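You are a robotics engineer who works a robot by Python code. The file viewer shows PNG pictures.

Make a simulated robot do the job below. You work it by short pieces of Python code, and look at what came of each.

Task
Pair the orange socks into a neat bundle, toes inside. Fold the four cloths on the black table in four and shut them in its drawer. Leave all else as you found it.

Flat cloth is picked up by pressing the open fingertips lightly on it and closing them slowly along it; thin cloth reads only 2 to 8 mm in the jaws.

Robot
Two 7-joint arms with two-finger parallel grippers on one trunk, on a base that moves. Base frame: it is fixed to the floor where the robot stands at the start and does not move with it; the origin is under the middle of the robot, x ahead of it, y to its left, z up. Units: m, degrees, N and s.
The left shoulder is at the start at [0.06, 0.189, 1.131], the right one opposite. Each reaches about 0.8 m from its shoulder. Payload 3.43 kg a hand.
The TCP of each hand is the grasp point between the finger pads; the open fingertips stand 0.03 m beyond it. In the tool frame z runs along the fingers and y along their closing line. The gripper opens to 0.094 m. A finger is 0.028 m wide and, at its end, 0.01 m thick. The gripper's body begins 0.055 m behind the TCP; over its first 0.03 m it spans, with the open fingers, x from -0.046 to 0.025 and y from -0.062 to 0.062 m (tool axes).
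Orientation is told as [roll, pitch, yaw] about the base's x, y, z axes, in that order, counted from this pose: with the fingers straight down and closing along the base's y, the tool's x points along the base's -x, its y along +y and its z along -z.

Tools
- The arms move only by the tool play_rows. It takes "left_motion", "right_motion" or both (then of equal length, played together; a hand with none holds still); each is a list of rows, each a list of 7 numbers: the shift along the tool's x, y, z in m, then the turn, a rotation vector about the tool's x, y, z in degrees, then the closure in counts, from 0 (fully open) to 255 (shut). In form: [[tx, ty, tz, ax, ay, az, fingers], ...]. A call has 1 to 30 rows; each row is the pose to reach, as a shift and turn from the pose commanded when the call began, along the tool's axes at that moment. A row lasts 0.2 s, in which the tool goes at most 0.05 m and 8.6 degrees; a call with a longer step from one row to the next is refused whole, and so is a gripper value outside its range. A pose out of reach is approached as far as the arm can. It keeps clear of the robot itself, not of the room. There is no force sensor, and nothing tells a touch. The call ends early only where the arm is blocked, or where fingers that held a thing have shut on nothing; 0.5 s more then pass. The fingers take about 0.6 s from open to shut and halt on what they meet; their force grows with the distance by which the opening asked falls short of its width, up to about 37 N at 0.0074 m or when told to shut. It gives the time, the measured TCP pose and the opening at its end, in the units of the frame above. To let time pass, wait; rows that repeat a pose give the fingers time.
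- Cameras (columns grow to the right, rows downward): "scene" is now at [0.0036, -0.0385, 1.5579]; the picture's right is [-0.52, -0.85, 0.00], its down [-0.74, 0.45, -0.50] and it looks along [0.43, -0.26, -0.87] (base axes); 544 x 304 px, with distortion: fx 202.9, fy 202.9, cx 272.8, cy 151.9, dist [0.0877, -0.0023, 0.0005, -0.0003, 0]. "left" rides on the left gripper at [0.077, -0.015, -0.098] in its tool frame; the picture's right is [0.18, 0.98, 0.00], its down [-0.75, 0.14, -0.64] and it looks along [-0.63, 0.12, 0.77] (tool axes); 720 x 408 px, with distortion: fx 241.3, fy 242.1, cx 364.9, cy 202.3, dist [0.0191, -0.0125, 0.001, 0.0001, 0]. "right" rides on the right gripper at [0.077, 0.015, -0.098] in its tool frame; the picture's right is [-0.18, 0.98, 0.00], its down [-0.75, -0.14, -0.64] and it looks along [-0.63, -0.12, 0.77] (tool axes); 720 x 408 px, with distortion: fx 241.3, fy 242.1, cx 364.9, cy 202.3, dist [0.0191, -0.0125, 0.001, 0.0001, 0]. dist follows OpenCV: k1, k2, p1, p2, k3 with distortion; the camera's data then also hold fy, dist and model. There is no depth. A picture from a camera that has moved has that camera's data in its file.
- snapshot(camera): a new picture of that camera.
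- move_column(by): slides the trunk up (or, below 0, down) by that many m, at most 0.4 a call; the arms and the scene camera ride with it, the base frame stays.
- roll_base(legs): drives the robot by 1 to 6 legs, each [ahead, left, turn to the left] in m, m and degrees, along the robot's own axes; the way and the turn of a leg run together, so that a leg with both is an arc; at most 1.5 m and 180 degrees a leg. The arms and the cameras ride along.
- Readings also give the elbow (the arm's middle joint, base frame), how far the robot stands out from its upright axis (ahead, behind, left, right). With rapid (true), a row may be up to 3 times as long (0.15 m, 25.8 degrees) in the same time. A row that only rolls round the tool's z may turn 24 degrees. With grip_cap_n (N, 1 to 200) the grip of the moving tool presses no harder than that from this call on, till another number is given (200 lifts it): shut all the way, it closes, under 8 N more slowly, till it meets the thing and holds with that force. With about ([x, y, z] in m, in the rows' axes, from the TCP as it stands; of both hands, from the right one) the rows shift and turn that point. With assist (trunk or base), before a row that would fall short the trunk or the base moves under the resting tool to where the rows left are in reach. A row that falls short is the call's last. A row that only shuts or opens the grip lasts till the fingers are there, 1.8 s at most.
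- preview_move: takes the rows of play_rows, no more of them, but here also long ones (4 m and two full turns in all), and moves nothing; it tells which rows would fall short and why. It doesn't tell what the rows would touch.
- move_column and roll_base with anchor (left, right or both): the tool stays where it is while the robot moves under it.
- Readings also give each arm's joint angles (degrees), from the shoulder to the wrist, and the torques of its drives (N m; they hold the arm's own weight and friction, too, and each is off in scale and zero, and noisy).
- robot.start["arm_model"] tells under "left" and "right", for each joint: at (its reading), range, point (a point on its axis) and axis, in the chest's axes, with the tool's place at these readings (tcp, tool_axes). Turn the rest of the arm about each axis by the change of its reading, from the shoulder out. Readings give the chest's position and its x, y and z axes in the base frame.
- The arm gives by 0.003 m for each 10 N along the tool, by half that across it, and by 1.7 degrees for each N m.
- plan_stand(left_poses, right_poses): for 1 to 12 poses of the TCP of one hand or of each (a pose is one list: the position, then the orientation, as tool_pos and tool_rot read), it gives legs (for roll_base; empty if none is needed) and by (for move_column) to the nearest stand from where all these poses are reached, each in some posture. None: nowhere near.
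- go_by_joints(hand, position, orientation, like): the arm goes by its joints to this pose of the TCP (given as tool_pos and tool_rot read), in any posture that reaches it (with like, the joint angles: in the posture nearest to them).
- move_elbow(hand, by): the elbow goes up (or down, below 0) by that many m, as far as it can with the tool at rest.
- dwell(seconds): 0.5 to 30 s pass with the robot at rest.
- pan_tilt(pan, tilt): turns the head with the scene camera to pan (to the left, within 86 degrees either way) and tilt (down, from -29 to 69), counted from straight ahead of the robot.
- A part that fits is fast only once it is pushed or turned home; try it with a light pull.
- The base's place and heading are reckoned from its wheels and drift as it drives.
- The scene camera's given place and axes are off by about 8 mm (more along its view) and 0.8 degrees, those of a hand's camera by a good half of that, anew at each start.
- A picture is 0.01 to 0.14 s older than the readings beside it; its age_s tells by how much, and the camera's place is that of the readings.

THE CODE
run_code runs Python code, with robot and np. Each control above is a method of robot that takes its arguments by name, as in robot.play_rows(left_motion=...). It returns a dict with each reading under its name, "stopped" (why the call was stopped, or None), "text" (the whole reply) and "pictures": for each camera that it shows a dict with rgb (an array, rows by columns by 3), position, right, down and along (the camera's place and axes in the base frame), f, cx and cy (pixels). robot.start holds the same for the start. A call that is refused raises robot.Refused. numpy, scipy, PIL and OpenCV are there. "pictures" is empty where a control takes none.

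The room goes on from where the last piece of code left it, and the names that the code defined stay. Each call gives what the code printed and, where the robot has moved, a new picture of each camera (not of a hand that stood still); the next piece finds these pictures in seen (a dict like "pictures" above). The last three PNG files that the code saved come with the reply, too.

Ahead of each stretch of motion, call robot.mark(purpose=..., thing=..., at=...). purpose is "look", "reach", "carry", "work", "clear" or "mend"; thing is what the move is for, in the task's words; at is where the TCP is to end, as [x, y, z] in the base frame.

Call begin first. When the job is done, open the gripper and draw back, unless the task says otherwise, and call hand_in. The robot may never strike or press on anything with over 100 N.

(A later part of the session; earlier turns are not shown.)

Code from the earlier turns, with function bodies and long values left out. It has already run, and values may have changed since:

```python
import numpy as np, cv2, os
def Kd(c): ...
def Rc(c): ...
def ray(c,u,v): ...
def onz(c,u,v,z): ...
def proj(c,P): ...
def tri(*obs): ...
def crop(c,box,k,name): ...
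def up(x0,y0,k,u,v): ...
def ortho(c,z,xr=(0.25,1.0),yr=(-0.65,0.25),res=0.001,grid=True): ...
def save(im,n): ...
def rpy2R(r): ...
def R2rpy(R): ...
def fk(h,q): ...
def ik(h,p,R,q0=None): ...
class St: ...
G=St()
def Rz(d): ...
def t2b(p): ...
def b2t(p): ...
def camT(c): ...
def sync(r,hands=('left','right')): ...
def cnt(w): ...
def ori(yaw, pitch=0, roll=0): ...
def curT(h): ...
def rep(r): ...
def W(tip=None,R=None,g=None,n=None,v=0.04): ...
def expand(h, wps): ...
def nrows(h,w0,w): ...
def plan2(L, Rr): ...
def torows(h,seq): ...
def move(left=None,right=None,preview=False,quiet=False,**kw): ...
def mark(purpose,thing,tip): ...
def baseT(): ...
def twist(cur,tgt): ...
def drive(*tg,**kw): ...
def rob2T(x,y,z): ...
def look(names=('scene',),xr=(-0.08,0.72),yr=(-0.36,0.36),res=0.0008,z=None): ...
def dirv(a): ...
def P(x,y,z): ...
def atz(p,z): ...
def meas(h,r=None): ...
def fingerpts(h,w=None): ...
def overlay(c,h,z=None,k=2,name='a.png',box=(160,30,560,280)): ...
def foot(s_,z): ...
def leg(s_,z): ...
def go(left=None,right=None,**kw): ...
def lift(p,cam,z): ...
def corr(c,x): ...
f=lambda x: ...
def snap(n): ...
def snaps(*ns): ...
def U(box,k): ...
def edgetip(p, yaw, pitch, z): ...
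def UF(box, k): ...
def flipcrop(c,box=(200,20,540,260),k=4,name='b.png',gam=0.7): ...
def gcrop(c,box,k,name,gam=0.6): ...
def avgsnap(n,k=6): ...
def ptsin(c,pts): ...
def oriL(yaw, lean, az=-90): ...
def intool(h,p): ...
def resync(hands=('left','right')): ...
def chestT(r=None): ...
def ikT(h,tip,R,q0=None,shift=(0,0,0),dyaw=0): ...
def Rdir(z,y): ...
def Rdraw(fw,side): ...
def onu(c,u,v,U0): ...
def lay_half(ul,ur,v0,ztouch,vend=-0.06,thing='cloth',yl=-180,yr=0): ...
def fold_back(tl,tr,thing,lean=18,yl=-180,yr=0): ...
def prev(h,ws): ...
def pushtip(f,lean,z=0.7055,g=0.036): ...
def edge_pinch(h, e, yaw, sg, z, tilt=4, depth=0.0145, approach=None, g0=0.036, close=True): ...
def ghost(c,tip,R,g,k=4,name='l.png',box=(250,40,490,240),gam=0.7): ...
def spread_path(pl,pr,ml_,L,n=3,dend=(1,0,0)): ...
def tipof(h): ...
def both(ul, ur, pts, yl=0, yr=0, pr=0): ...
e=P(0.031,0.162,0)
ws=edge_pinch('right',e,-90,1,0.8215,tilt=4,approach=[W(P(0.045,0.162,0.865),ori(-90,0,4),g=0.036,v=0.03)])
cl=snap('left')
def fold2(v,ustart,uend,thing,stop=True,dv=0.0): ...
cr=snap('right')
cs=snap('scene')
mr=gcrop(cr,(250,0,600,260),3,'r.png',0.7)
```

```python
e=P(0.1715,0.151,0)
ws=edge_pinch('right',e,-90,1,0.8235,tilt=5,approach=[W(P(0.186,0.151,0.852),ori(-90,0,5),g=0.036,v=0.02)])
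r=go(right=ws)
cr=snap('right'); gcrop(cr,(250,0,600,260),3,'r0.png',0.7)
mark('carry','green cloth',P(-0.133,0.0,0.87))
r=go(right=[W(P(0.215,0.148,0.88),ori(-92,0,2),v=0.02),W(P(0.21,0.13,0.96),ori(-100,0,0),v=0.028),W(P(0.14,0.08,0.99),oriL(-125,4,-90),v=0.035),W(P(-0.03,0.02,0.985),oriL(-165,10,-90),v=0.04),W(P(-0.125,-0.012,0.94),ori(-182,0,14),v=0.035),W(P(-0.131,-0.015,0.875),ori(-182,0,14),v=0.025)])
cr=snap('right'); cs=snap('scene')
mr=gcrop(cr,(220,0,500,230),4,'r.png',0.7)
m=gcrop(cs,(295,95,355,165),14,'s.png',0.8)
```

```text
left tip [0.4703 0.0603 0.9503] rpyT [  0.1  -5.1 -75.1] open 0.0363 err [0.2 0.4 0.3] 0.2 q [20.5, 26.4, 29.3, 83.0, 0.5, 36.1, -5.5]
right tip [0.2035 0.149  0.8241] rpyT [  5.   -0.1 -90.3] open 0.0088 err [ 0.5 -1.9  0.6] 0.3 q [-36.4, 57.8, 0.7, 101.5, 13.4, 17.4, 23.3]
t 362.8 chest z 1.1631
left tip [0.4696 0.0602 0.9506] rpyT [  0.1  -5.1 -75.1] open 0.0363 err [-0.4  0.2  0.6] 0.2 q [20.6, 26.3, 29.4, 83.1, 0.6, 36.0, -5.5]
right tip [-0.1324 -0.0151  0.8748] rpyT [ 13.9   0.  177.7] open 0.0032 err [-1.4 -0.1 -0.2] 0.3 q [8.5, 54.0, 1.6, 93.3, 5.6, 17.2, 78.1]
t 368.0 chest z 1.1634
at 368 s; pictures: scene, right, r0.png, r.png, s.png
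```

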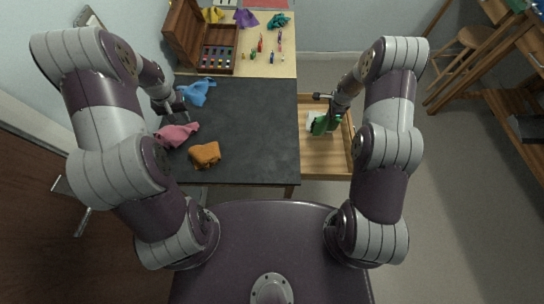

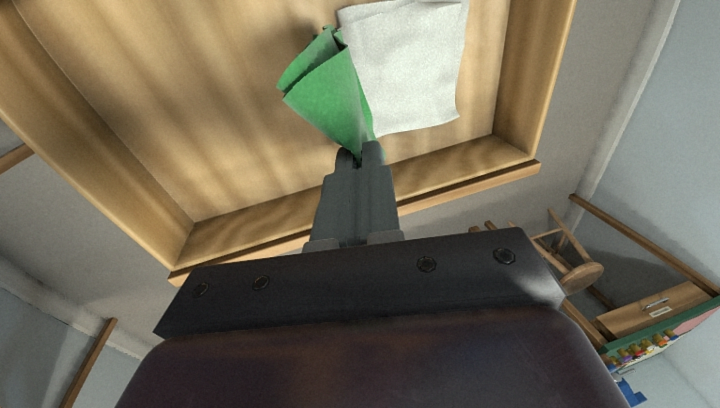

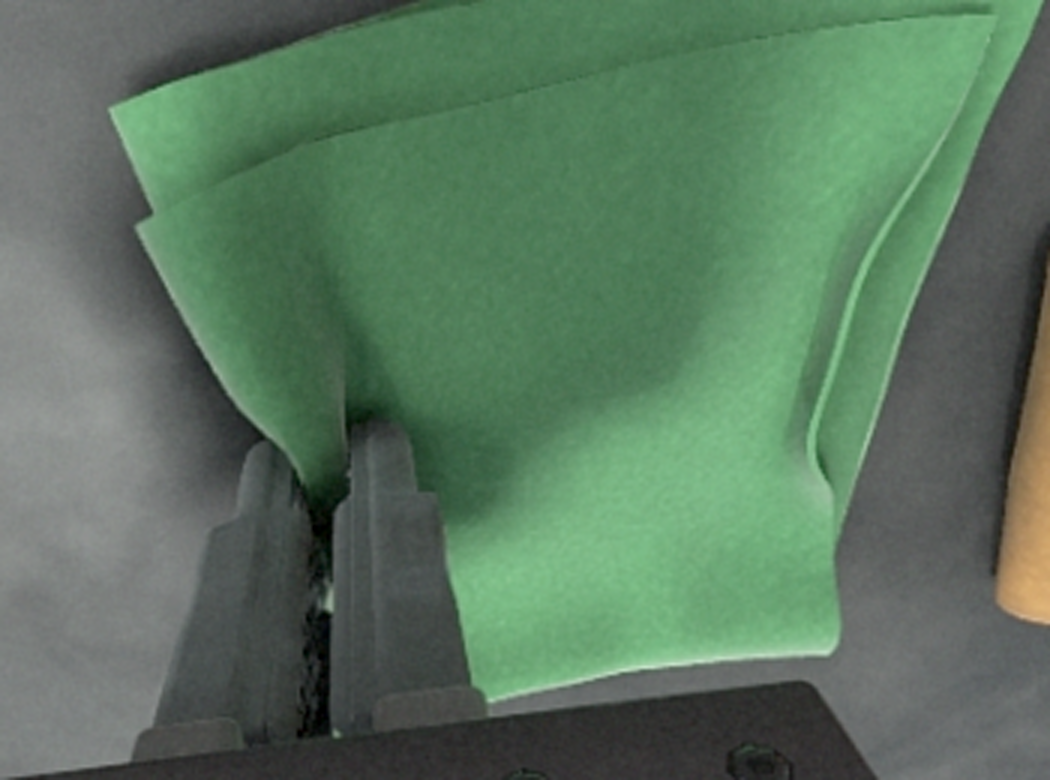

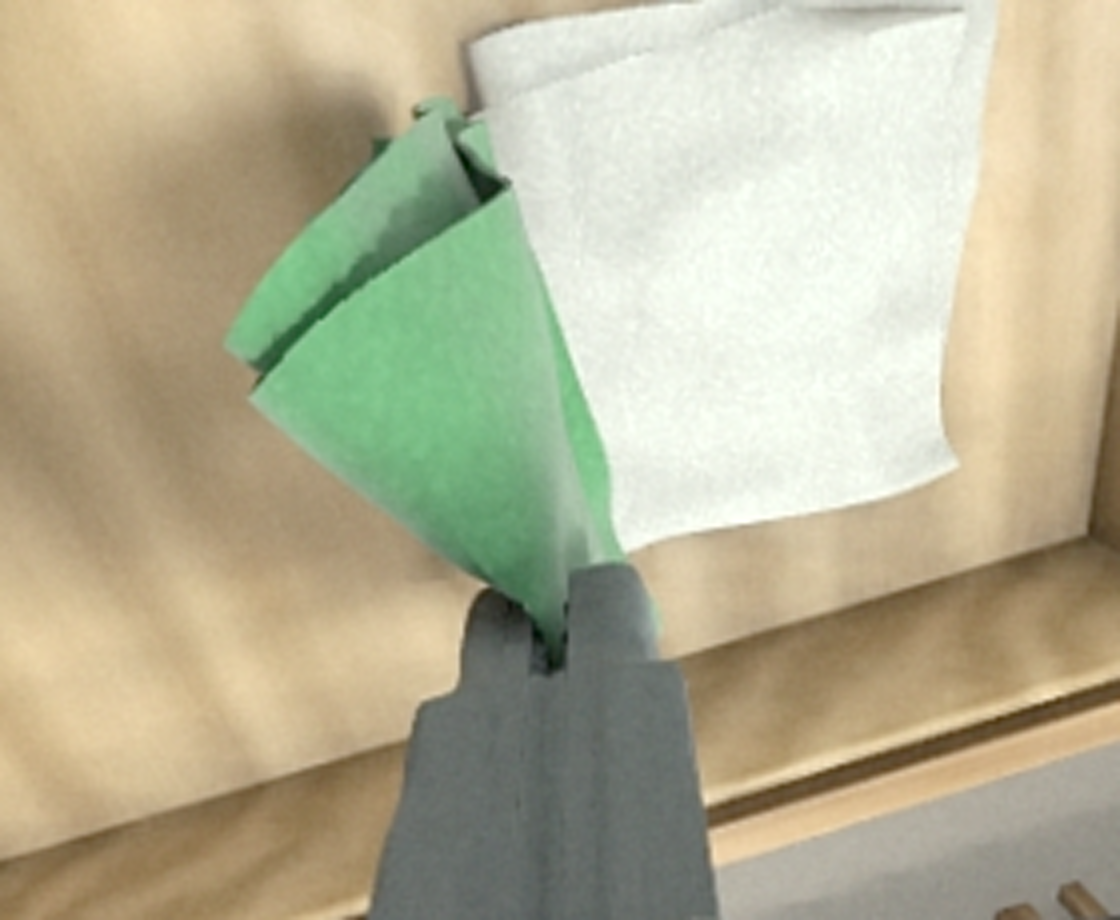

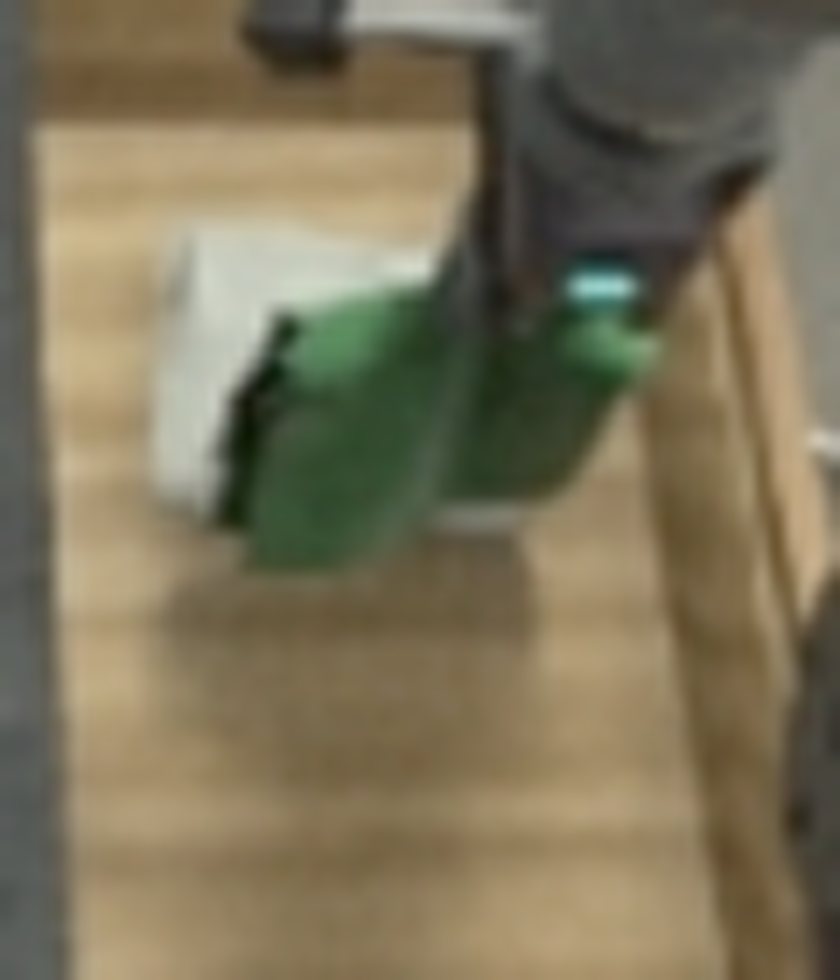

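```python
def lay_drawer(v0,zf,thing,u=-0.132,l0=14,l1=8,yaw=-182):
    # v0: where the free edges touch down; zf: height of what it is laid on
    mark('carry',thing,P(u,v0+0.135,zf+0.018))
    return go(right=[W(P(u,v0,zf+0.14),ori(yaw,0,l0),v=0.018),W(P(u,v0+0.03,zf+0.113),v=0.015),W(P(u,v0+0.075,zf+0.078),ori(yaw,0,(l0+l1)/2),v=0.018),W(P(u,v0+0.12,zf+0.04),ori(yaw,0,l1),v=0.018),W(P(u,v0+0.135,zf+0.018),v=0.012)])
r=lay_drawer(-0.018,0.705,'green cloth',l0=14,l1=7)
cr=snap('right'); cs=snap('scene')
mr=gcrop(cr,(240,0,580,250),3.5,'r.png',0.7)
m=gcrop(cs,(295,100,360,180),12,'s.png',0.8)
```

```text
left tip [0.4696 0.0602 0.9505] rpyT [  0.1  -5.1 -75.1] open 0.0363 err [-0.4  0.2  0.5] 0.2 q [20.6, 26.4, 29.3, 83.0, 0.6, 36.1, -5.5]
right tip [-0.1324  0.1161  0.7232] rpyT [  7.2   0.  177.5] open 0.0032 err [-0.3 -0.7  0.2] 0.5 q [11.3, 47.3, 49.0, 74.7, 34.4, 2.1, 46.2]
t 372.2 chest z 1.1634
at 372 s; pictures: scene, right, r.png, s.png
```

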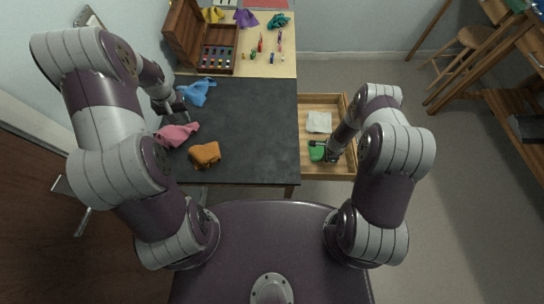

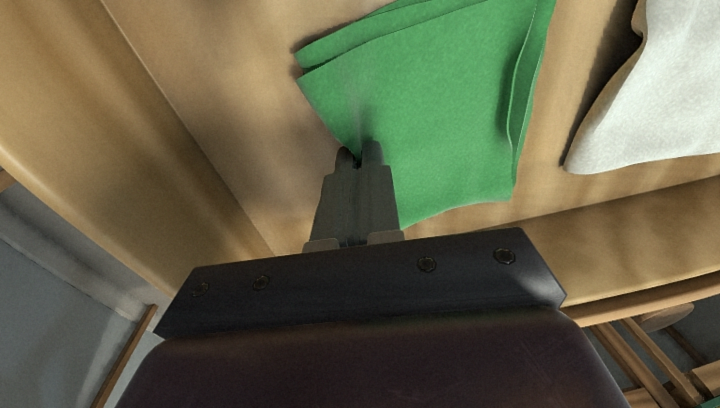

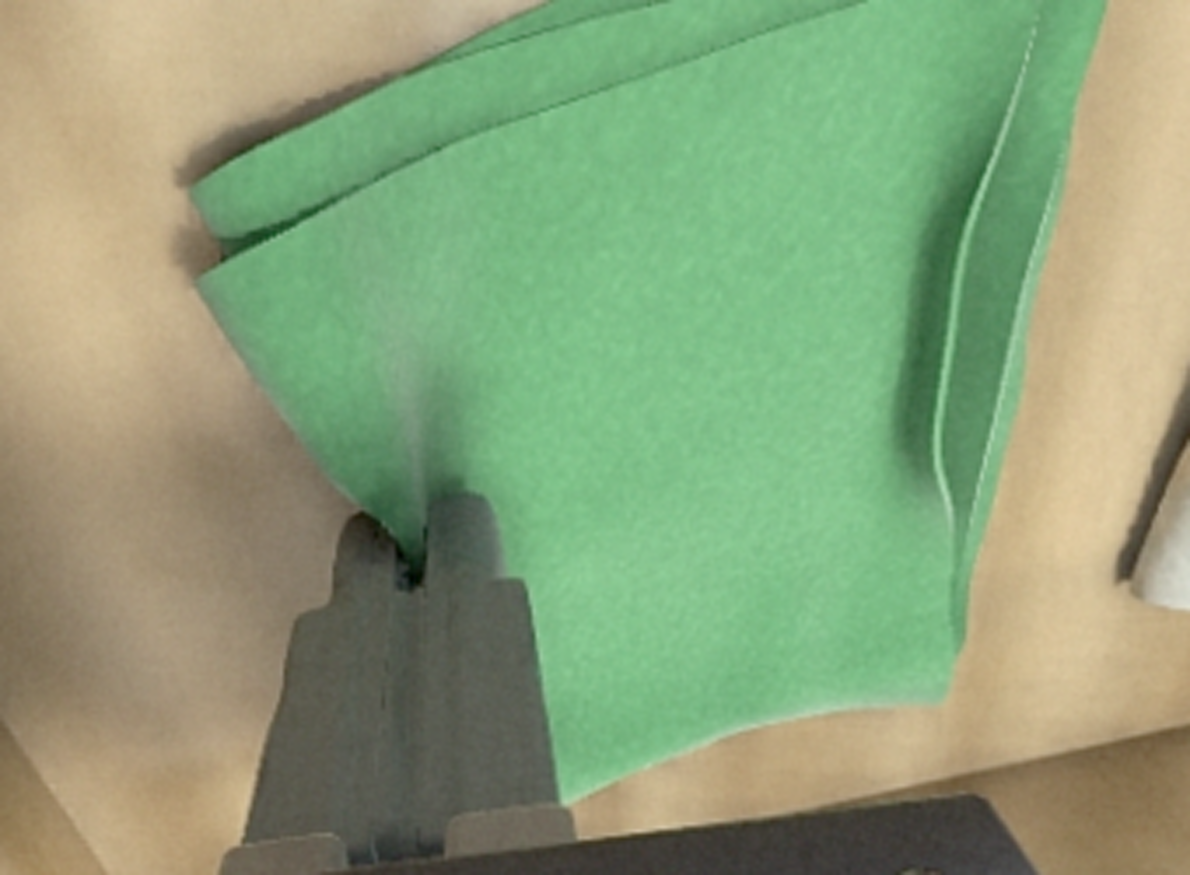

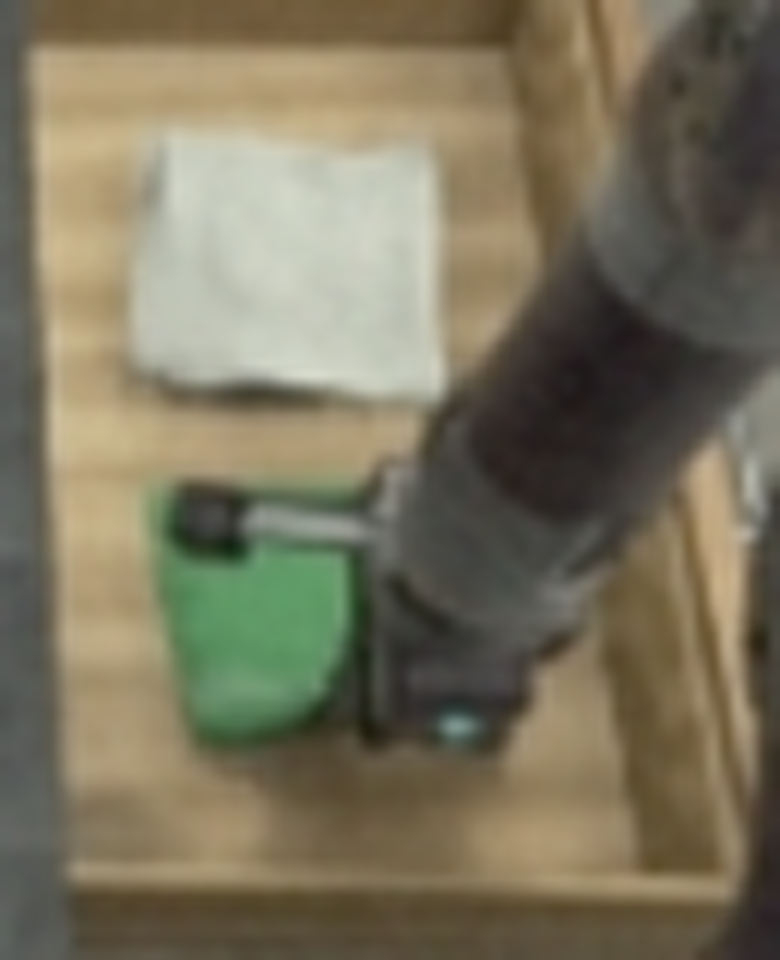

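```python
cl0=snap('left')
K=onz(cl0,460,58,0.83); E1=onz(cl0,382,100,0.84); E2=onz(cl0,475,125,0.85); print(K,E1,E2,np.degrees(np.arctan2(*(E1-K)[1::-1])),np.degrees(np.arctan2(*(E2-K)[1::-1])))
mark('clear','green cloth',P(-0.03,0.08,0.92))
r=go(right=[W(P(-0.132,0.128,0.725),ori(-182,0,4),g=0.026,n=3),W(P(-0.131,0.133,0.765),ori(-182,0,0),v=0.02),W(P(-0.11,0.11,0.87),ori(-165,0,0),g=0.05,v=0.04),W(P(-0.05,0.08,0.93),ori(-140,0,0),v=0.04)])
cr=snap('right'); cs=snap('scene')
mr=gcrop(cr,(240,0,580,250),3.5,'r.png',0.7)
m=gcrop(cs,(295,100,360,180),12,'s.png',0.8)
```

```text
[0.53306195 0.11777241 0.83      ] [0.48604985 0.05867515 0.84      ] [0.57775667 0.08031962 0.85      ] -128.50238357363642 -39.96196316958788
left tip [0.4699 0.0601 0.9504] rpyT [  0.1  -5.1 -75.1] open 0.0363 err [-0.1  0.1  0.4] 0.2 q [20.6, 26.4, 29.3, 83.0, 0.6, 36.1, -5.5]
right tip [-0.0498  0.0794  0.9307] rpyT [   0.2    0.  -140.1] open 0.0505 err [ 0.2 -0.5  0.7] 0.2 q [-1.9, 46.7, -11.1, 113.7, 0.3, 30.5, 51.1]
t 375.4 chest z 1.1634
at 375 s; pictures: scene, right, r.png, s.png
```

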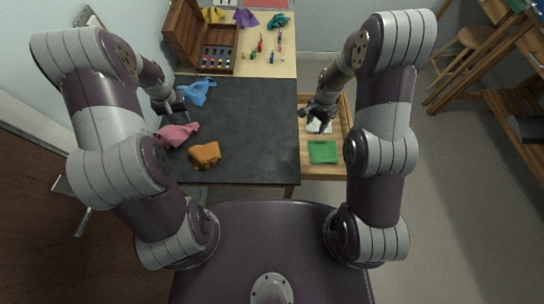

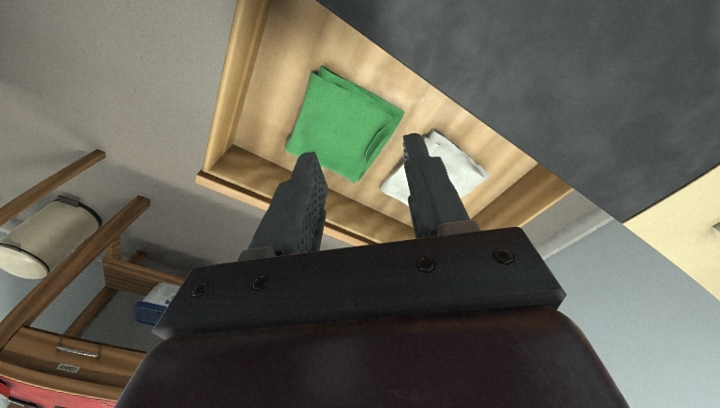

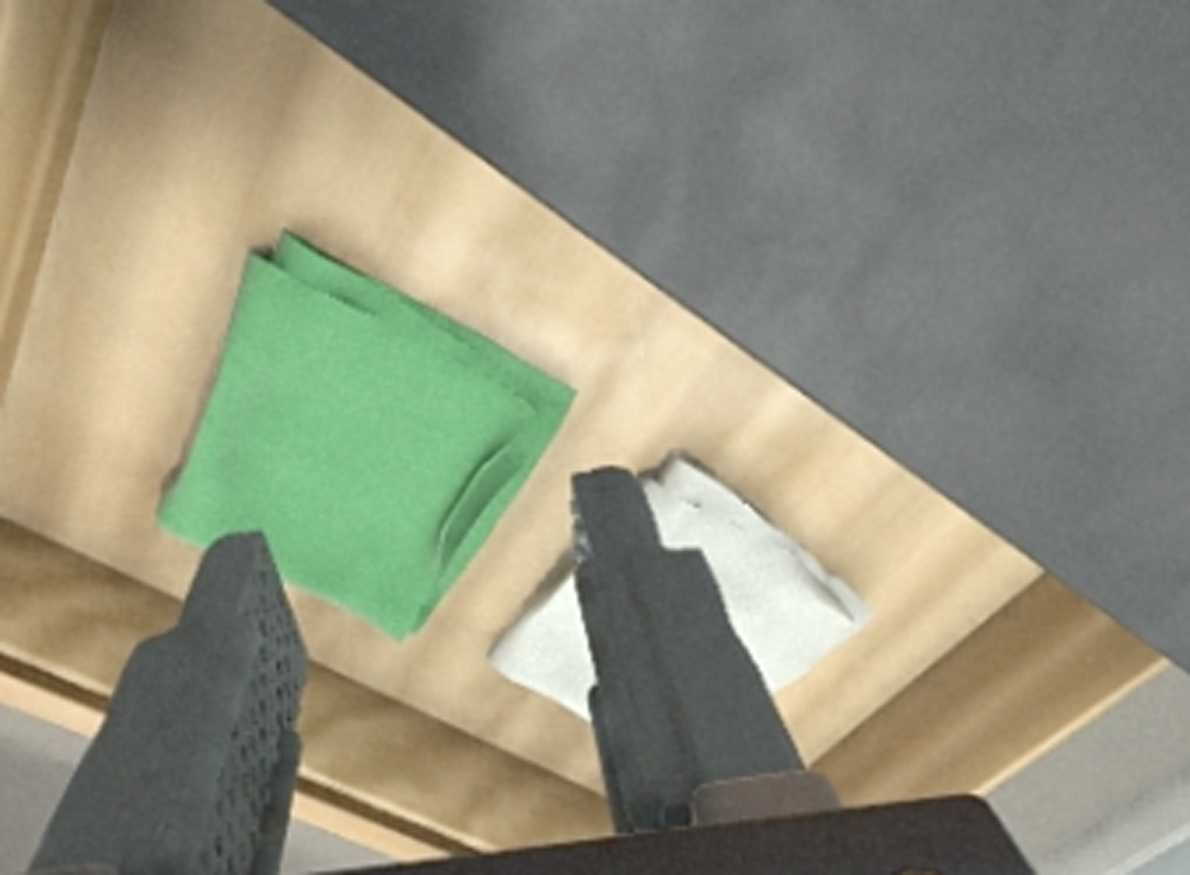

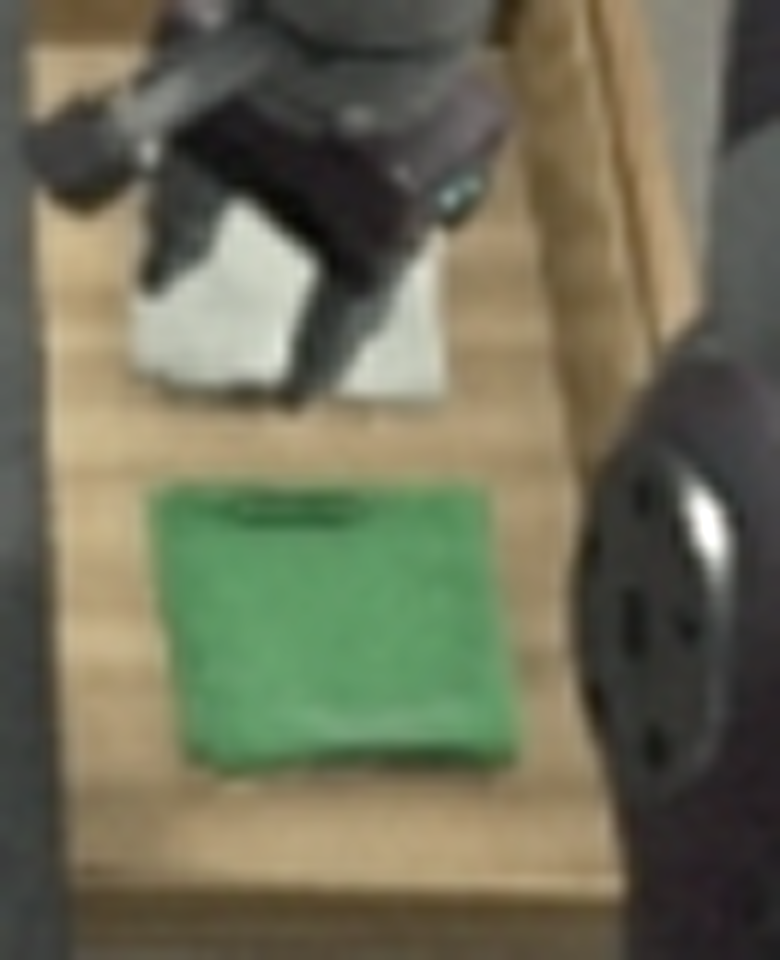

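```python
yaw=-128; al=dirv(yaw); inw=dirv(yaw+90)
t=atz(K+0.012*al+0.010*inw,0.87)
mark('reach','pink cloth',atz(t,0.822))
r=go(left=[W(t,ori(yaw,0,3),g=0.03,v=0.03)],right=[W(P(0.06,0.03,0.96),ori(-70,25),v=0.035)])
cl=snap('left'); ml=gcrop(cl,(270,20,510,220),4,'l.png',0.6)
pe=np.array(G.last['left_elbow']); print(pe)
```

```text
left tip [0.5338 0.102  0.8718] rpyT [ 3.30e+00 -1.00e-01 -1.28e+02] open 0.0302 err [ 0.2 -0.   1.8] 0.3 q [29.5, 35.5, 33.2, 80.1, -2.5, 28.0, -64.8]
right tip [0.0595 0.0299 0.9607] rpyT [  0.1 -25.1 -70.4] open 0.0505 err [-0.5 -0.1  0.7] 0.4 q [-13.8, 33.8, 5.6, 113.4, 52.5, 3.6, -58.3]
t 378.8 chest z 1.1659
[0.7509 0.1629 1.3211]
at 379 s; pictures: scene, right, left, l.png
```

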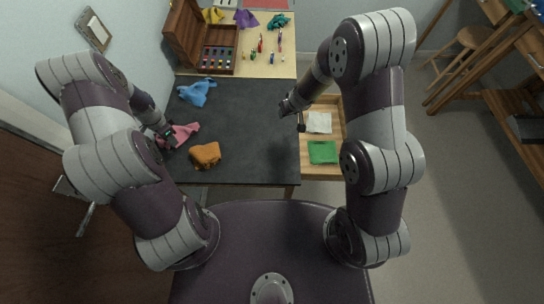

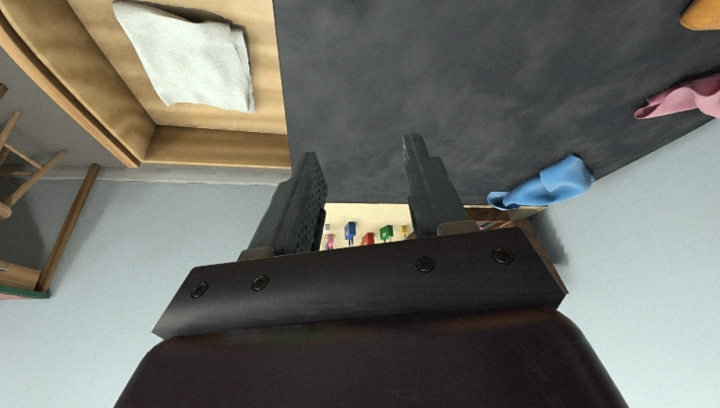

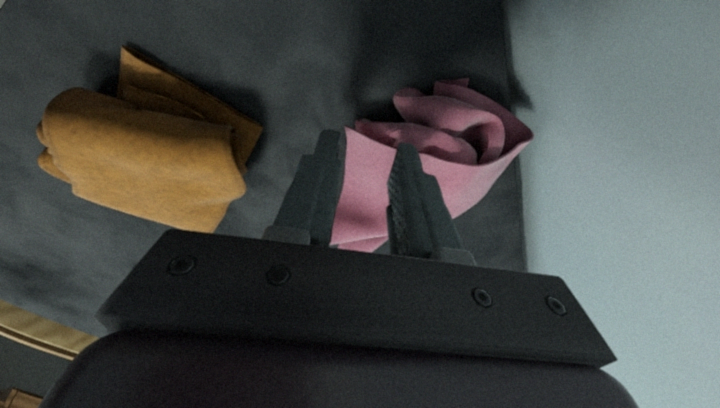

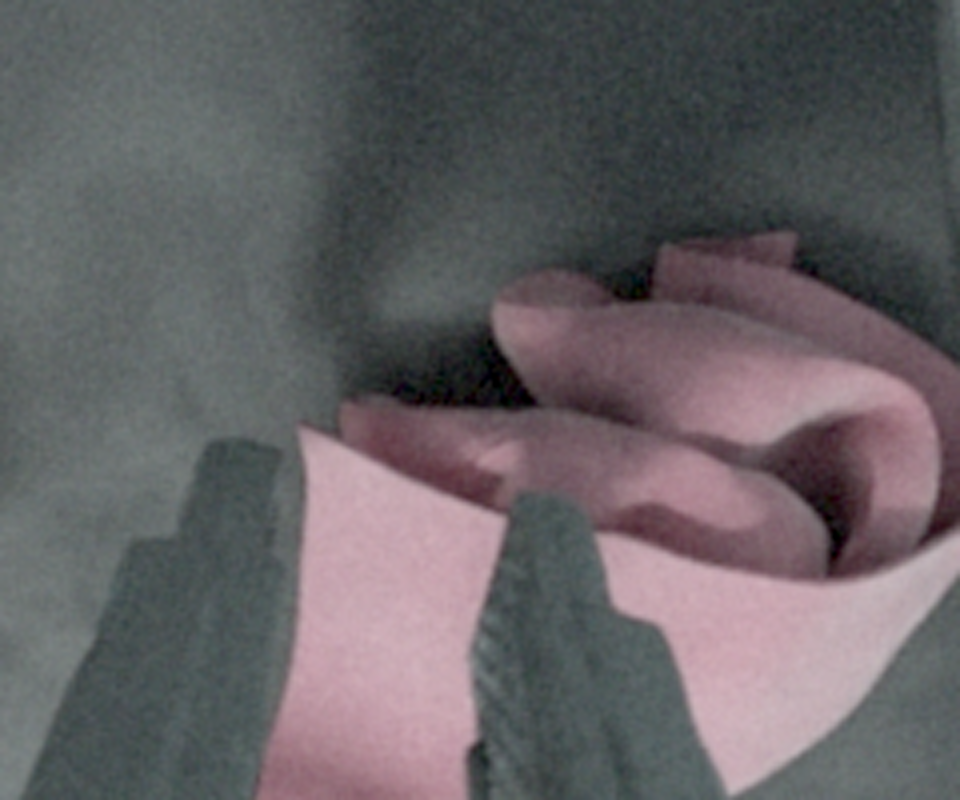

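```python
print(tri((cl0,460,58),(cl,*ml(300,424))))
print('far end of edge 2',tri((cl0,492,168),(cl,532,136)))
for z in (0.825,0.835,0.845): print(z,onz(cl,*ml(341,405),z))
gcrop(cl0,(420,40,530,190),7,'l0.png',0.6)
```

```text
(array([0.52712371, 0.1180897 , 0.84595211]), [0.0012, 0.0012])
far end of edge 2 (array([0.64111973, 0.04452911, 0.8420622 ]), [0.0015, 0.0015])
0.825 [0.53136913 0.10880687 0.825     ]
0.835 [0.53312286 0.11248484 0.835     ]
0.845 [0.53487659 0.11616282 0.845     ]
at 379 s; pictures: l0.png
```

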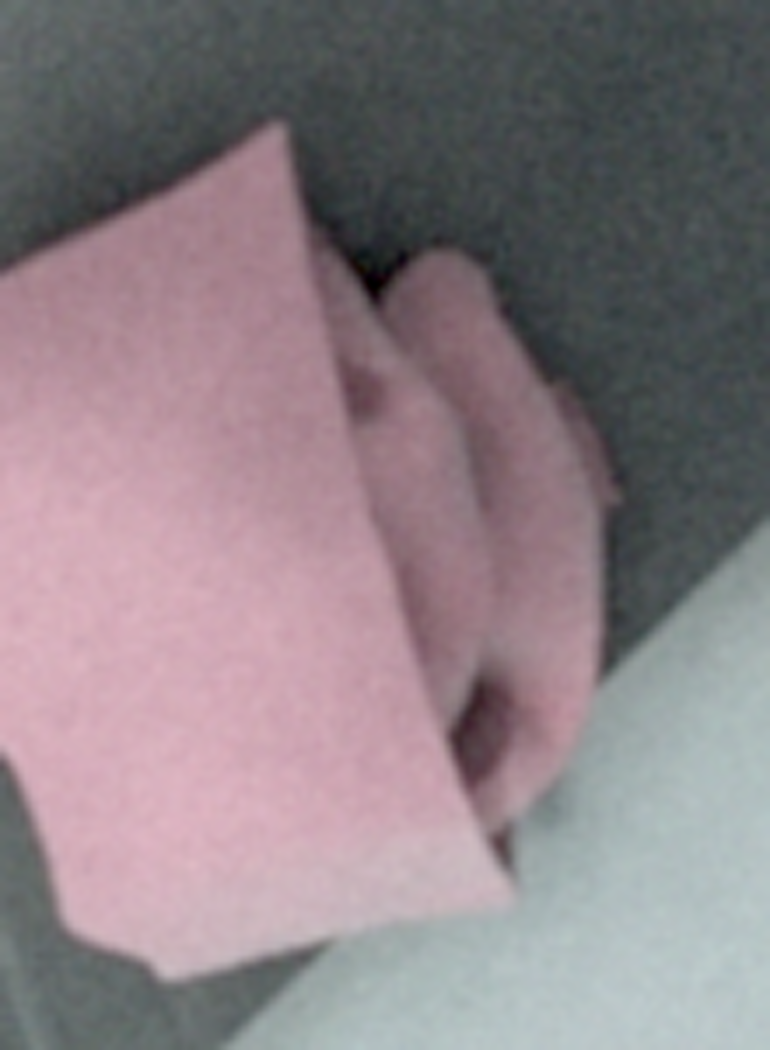

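```python
K=P(0.527,0.118,0.847); yaw=-129; al=dirv(yaw); inw=dirv(yaw+90)
R=ori(yaw,0,24)
t=atz(K+0.017*al+0.012*inw,0.839)
r=go(left=[W(t-0.03*R[:,2],R,g=0.024,v=0.02),W(t,v=0.01)])
cl=snap('left'); ml=gcrop(cl,(290,60,470,220),6,'l.png',0.6)
```

```text
left tip [0.5255 0.0977 0.8402] rpyT [  24.1    0.  -129. ] open 0.0232 err [-0.2  0.5  1.2] 0.1 q [22.8, 12.6, 80.5, 58.9, -60.2, 13.1, -3.8]
right tip [0.0594 0.03   0.9606] rpyT [  0.1 -25.1 -70.4] open 0.0505 err [-0.5  0.1  0.6] 0.4 q [-13.8, 33.8, 5.7, 113.2, 52.6, 3.6, -58.4]
t 380.4 chest z 1.1659
at 380 s; pictures: scene, left, l.png
```

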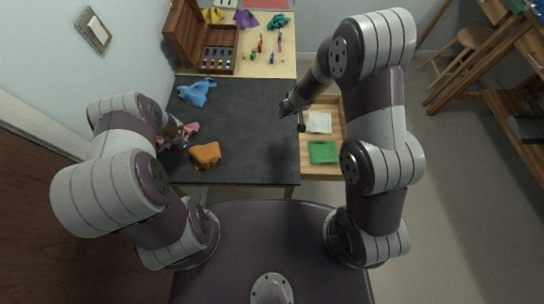

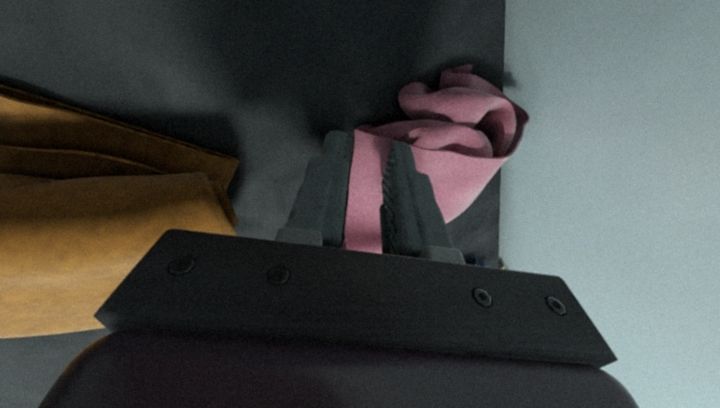

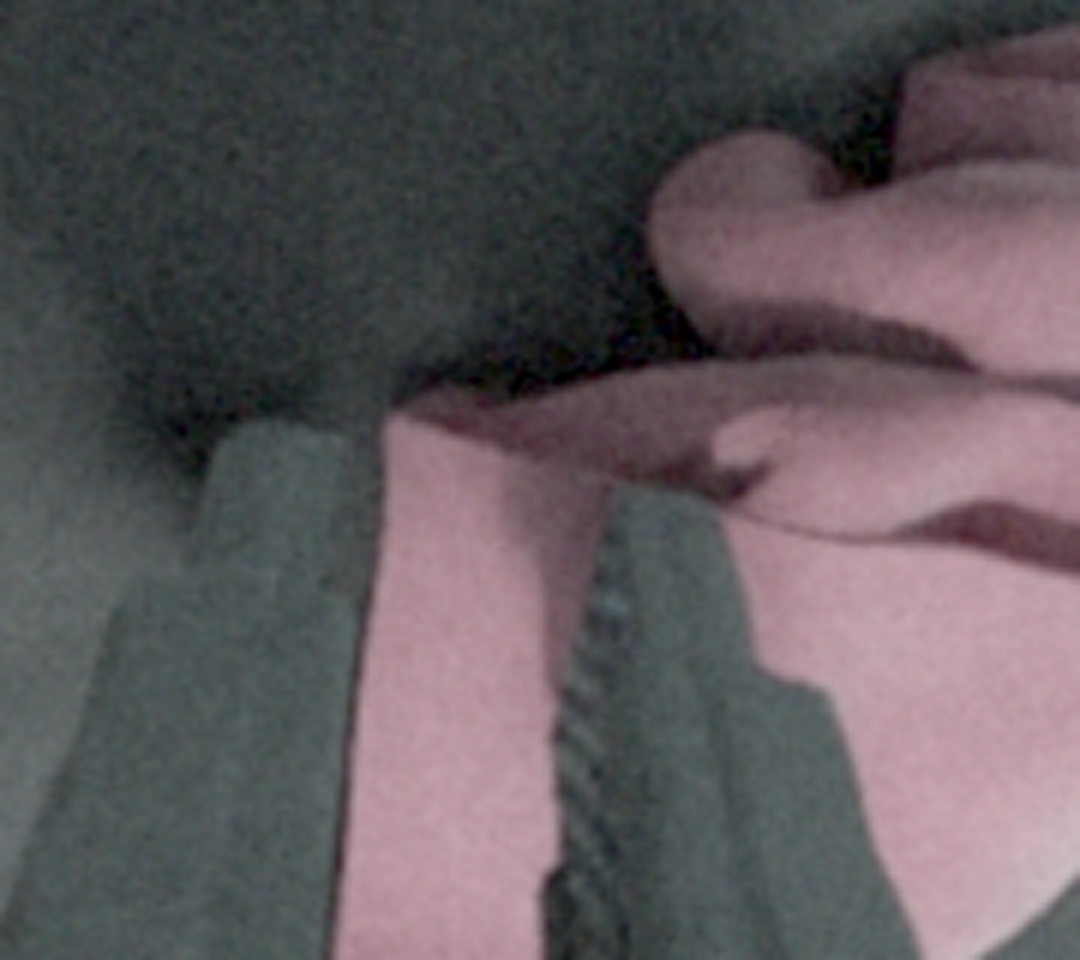

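```python
r=go(left=[W(t+0.004*inw,g=0.012,n=3),W(t+0.007*inw,g=0,n=2)])
cl=snap('left'); ml=gcrop(cl,(290,60,470,220),6,'l0.png',0.6)
mark('work','pink cloth',P(0.22,-0.045,1.2))
r=go(left=[W(t+P(-0.004,-0.008,0.04),ori(-129,0,12),v=0.018)])
cl=snap('left'); ml=gcrop(cl,(290,40,530,220),4,'l.png',0.6)
```

```text
left tip [0.5313 0.0928 0.8404] rpyT [ 2.39e+01  1.00e-01 -1.29e+02] open 0.0 err [ 0.2 -0.1  1.4] 0.1 q [23.5, 15.0, 77.4, 59.5, -59.0, 13.0, -5.7]
right tip [0.0593 0.0299 0.9605] rpyT [  0.1 -25.1 -70.4] open 0.0505 err [-0.7 -0.   0.5] 0.4 q [-13.8, 33.8, 5.7, 113.3, 52.6, 3.6, -58.4]
t 381.9 chest z 1.1659
left tip [0.5212 0.0898 0.8804] rpyT [  12.     0.  -129.1] open 0.0 err [-0.4  0.6  1.4] 0.1 q [25.1, 33.1, 31.8, 88.9, -19.6, 16.1, -45.3]
right tip [0.0596 0.0298 0.9606] rpyT [  0.1 -25.1 -70.3] open 0.0505 err [-0.4 -0.2  0.6] 0.3 q [-13.8, 32.1, 10.0, 110.8, 55.0, 3.5, -60.8]
t 383.0 chest z 1.17
at 383 s; pictures: scene, left, l0.png, l.png
```

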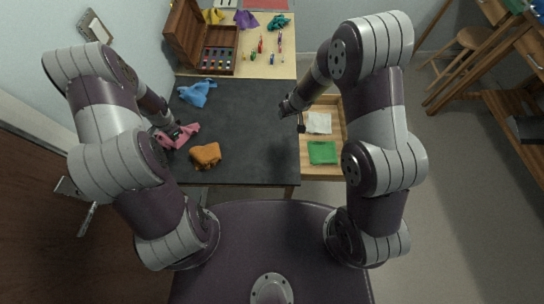

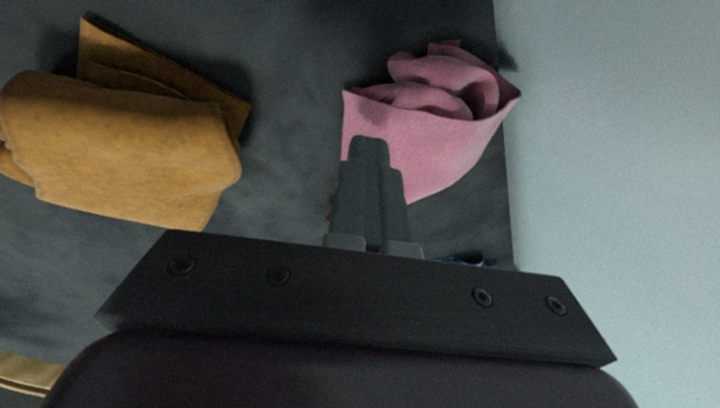

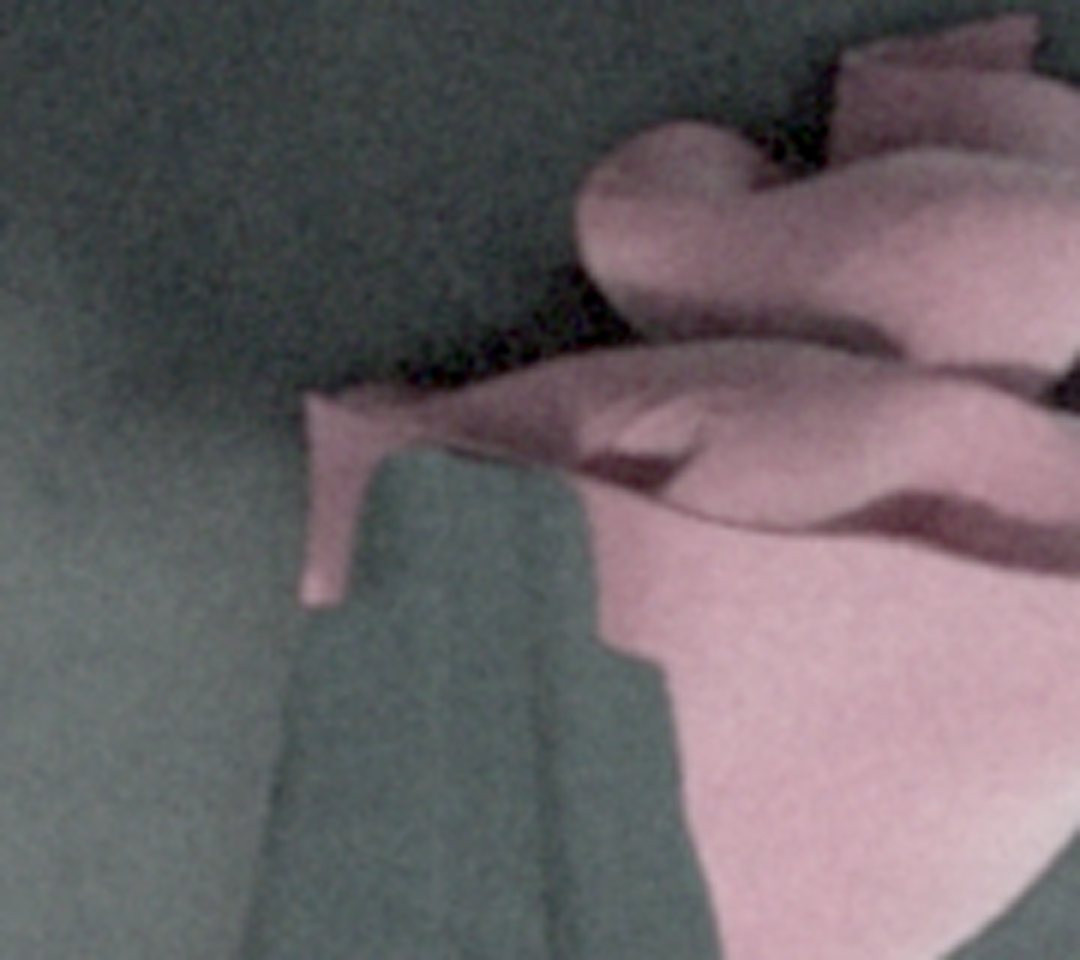

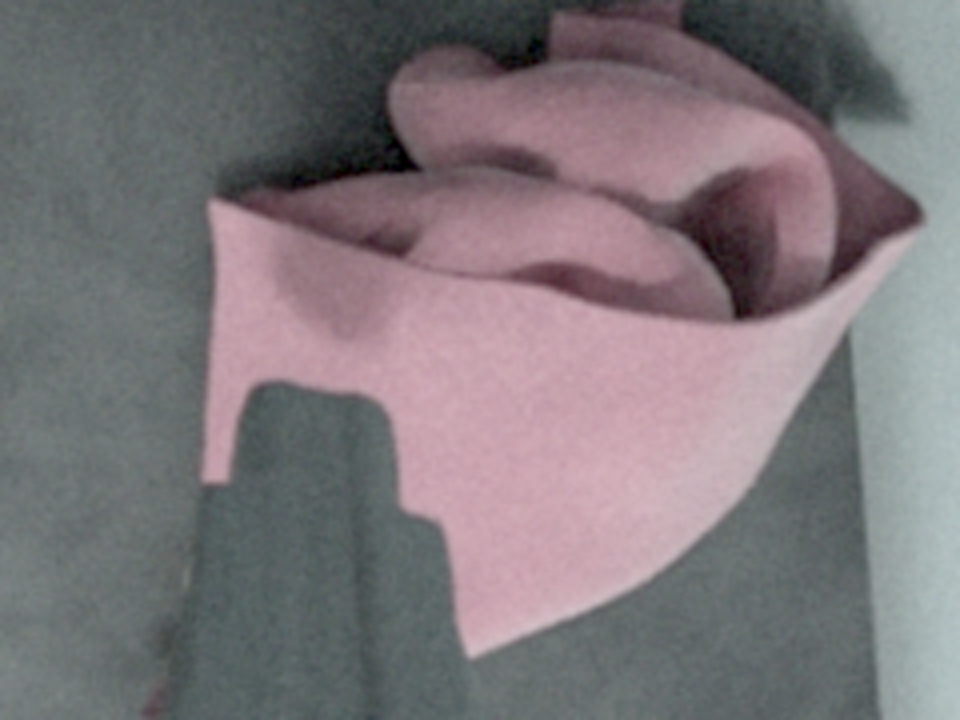

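```python
cs=snap('scene')
print(tri((cl0,460,58),(cl,*ml(210,198))))
for z in (0.825,0.83,0.835,0.84,0.845): print(z,onz(cl,*ml(210,198),z),onz(cl0,460,58,z),onz(cl,*ml(203,480),z))
print('corner on table',tri((cl0,*U((420,40,530,190),7)(620,500)),(cl,*ml(680,0))))
```

```text
(array([0.52857445, 0.1187893 , 0.84087372]), [0.0001, 0.0001])
0.825 [0.52783208 0.1136562  0.825     ] [0.53510066 0.11734315 0.825     ] [0.49618236 0.06569275 0.825     ]
0.83 [0.5280525 0.1153012 0.83     ] [0.53306195 0.11777241 0.83      ] [0.49728129 0.0686691  0.83      ]
0.835 [0.52827291 0.11694621 0.835     ] [0.53102323 0.11820167 0.835     ] [0.49838022 0.07164546 0.835     ]
0.84 [0.52849332 0.11859122 0.84      ] [0.52898452 0.11863094 0.84      ] [0.49947915 0.07462181 0.84      ]
0.845 [0.52871373 0.12023623 0.845     ] [0.52694581 0.1190602  0.845     ] [0.50057807 0.07759816 0.845     ]
corner on table (array([0.61037167, 0.10089698, 0.83027522]), [0.0008, 0.0008])
at 383 s; pictures: none, as the robot has not moved
```

```python
K=P(0.5285,0.1185,0.838); yaw=-124; al=dirv(yaw); inw=dirv(yaw+90)
R=ori(yaw,0,8)
t=atz(K+0.026*al+0.0105*inw,0.8245)
mark('mend','pink cloth',t)
r=go(left=[W(t+P(0,0,0.032)-0.003*inw,R,g=0.03,n=3),W(t,v=0.012)])
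cl=snap('left'); ml=gcrop(cl,(290,60,470,220),6,'l0.png',0.6)
r=go(left=[W(t+0.008*inw,g=0.014,n=3),W(t+0.014*inw,g=0,n=2)])
cl=snap('left'); ml=gcrop(cl,(290,60,470,220),6,'l.png',0.6)
```

```text
left tip [0.5227 0.0913 0.8261] rpyT [   8.2    0.3 -124.2] open 0.03 err [-0.1  0.1  1.6] 0.4 q [25.9, 43.5, 31.1, 82.0, -15.4, 17.0, -45.0]
right tip [0.0595 0.0299 0.9607] rpyT [  0.1 -25.1 -70.4] open 0.0505 err [-0.5 -0.1  0.7] 0.4 q [-13.8, 32.1, 9.9, 110.9, 55.0, 3.5, -60.8]
t 384.5 chest z 1.17
left tip [0.5339 0.0828 0.8271] rpyT [ 8.300e+00  1.000e-01 -1.242e+02] open 0.0022 err [-0.5 -0.4  2.6] 0.4 q [26.8, 45.4, 29.3, 79.9, -13.3, 18.6, -48.0]
right tip [0.0592 0.0299 0.9606] rpyT [  0.1 -25.1 -70.4] open 0.0505 err [-0.8  0.   0.6] 0.4 q [-13.8, 32.2, 9.9, 110.9, 55.0, 3.5, -60.8]
t 386.0 chest z 1.17
at 386 s; pictures: scene, left, l0.png, l.png
```

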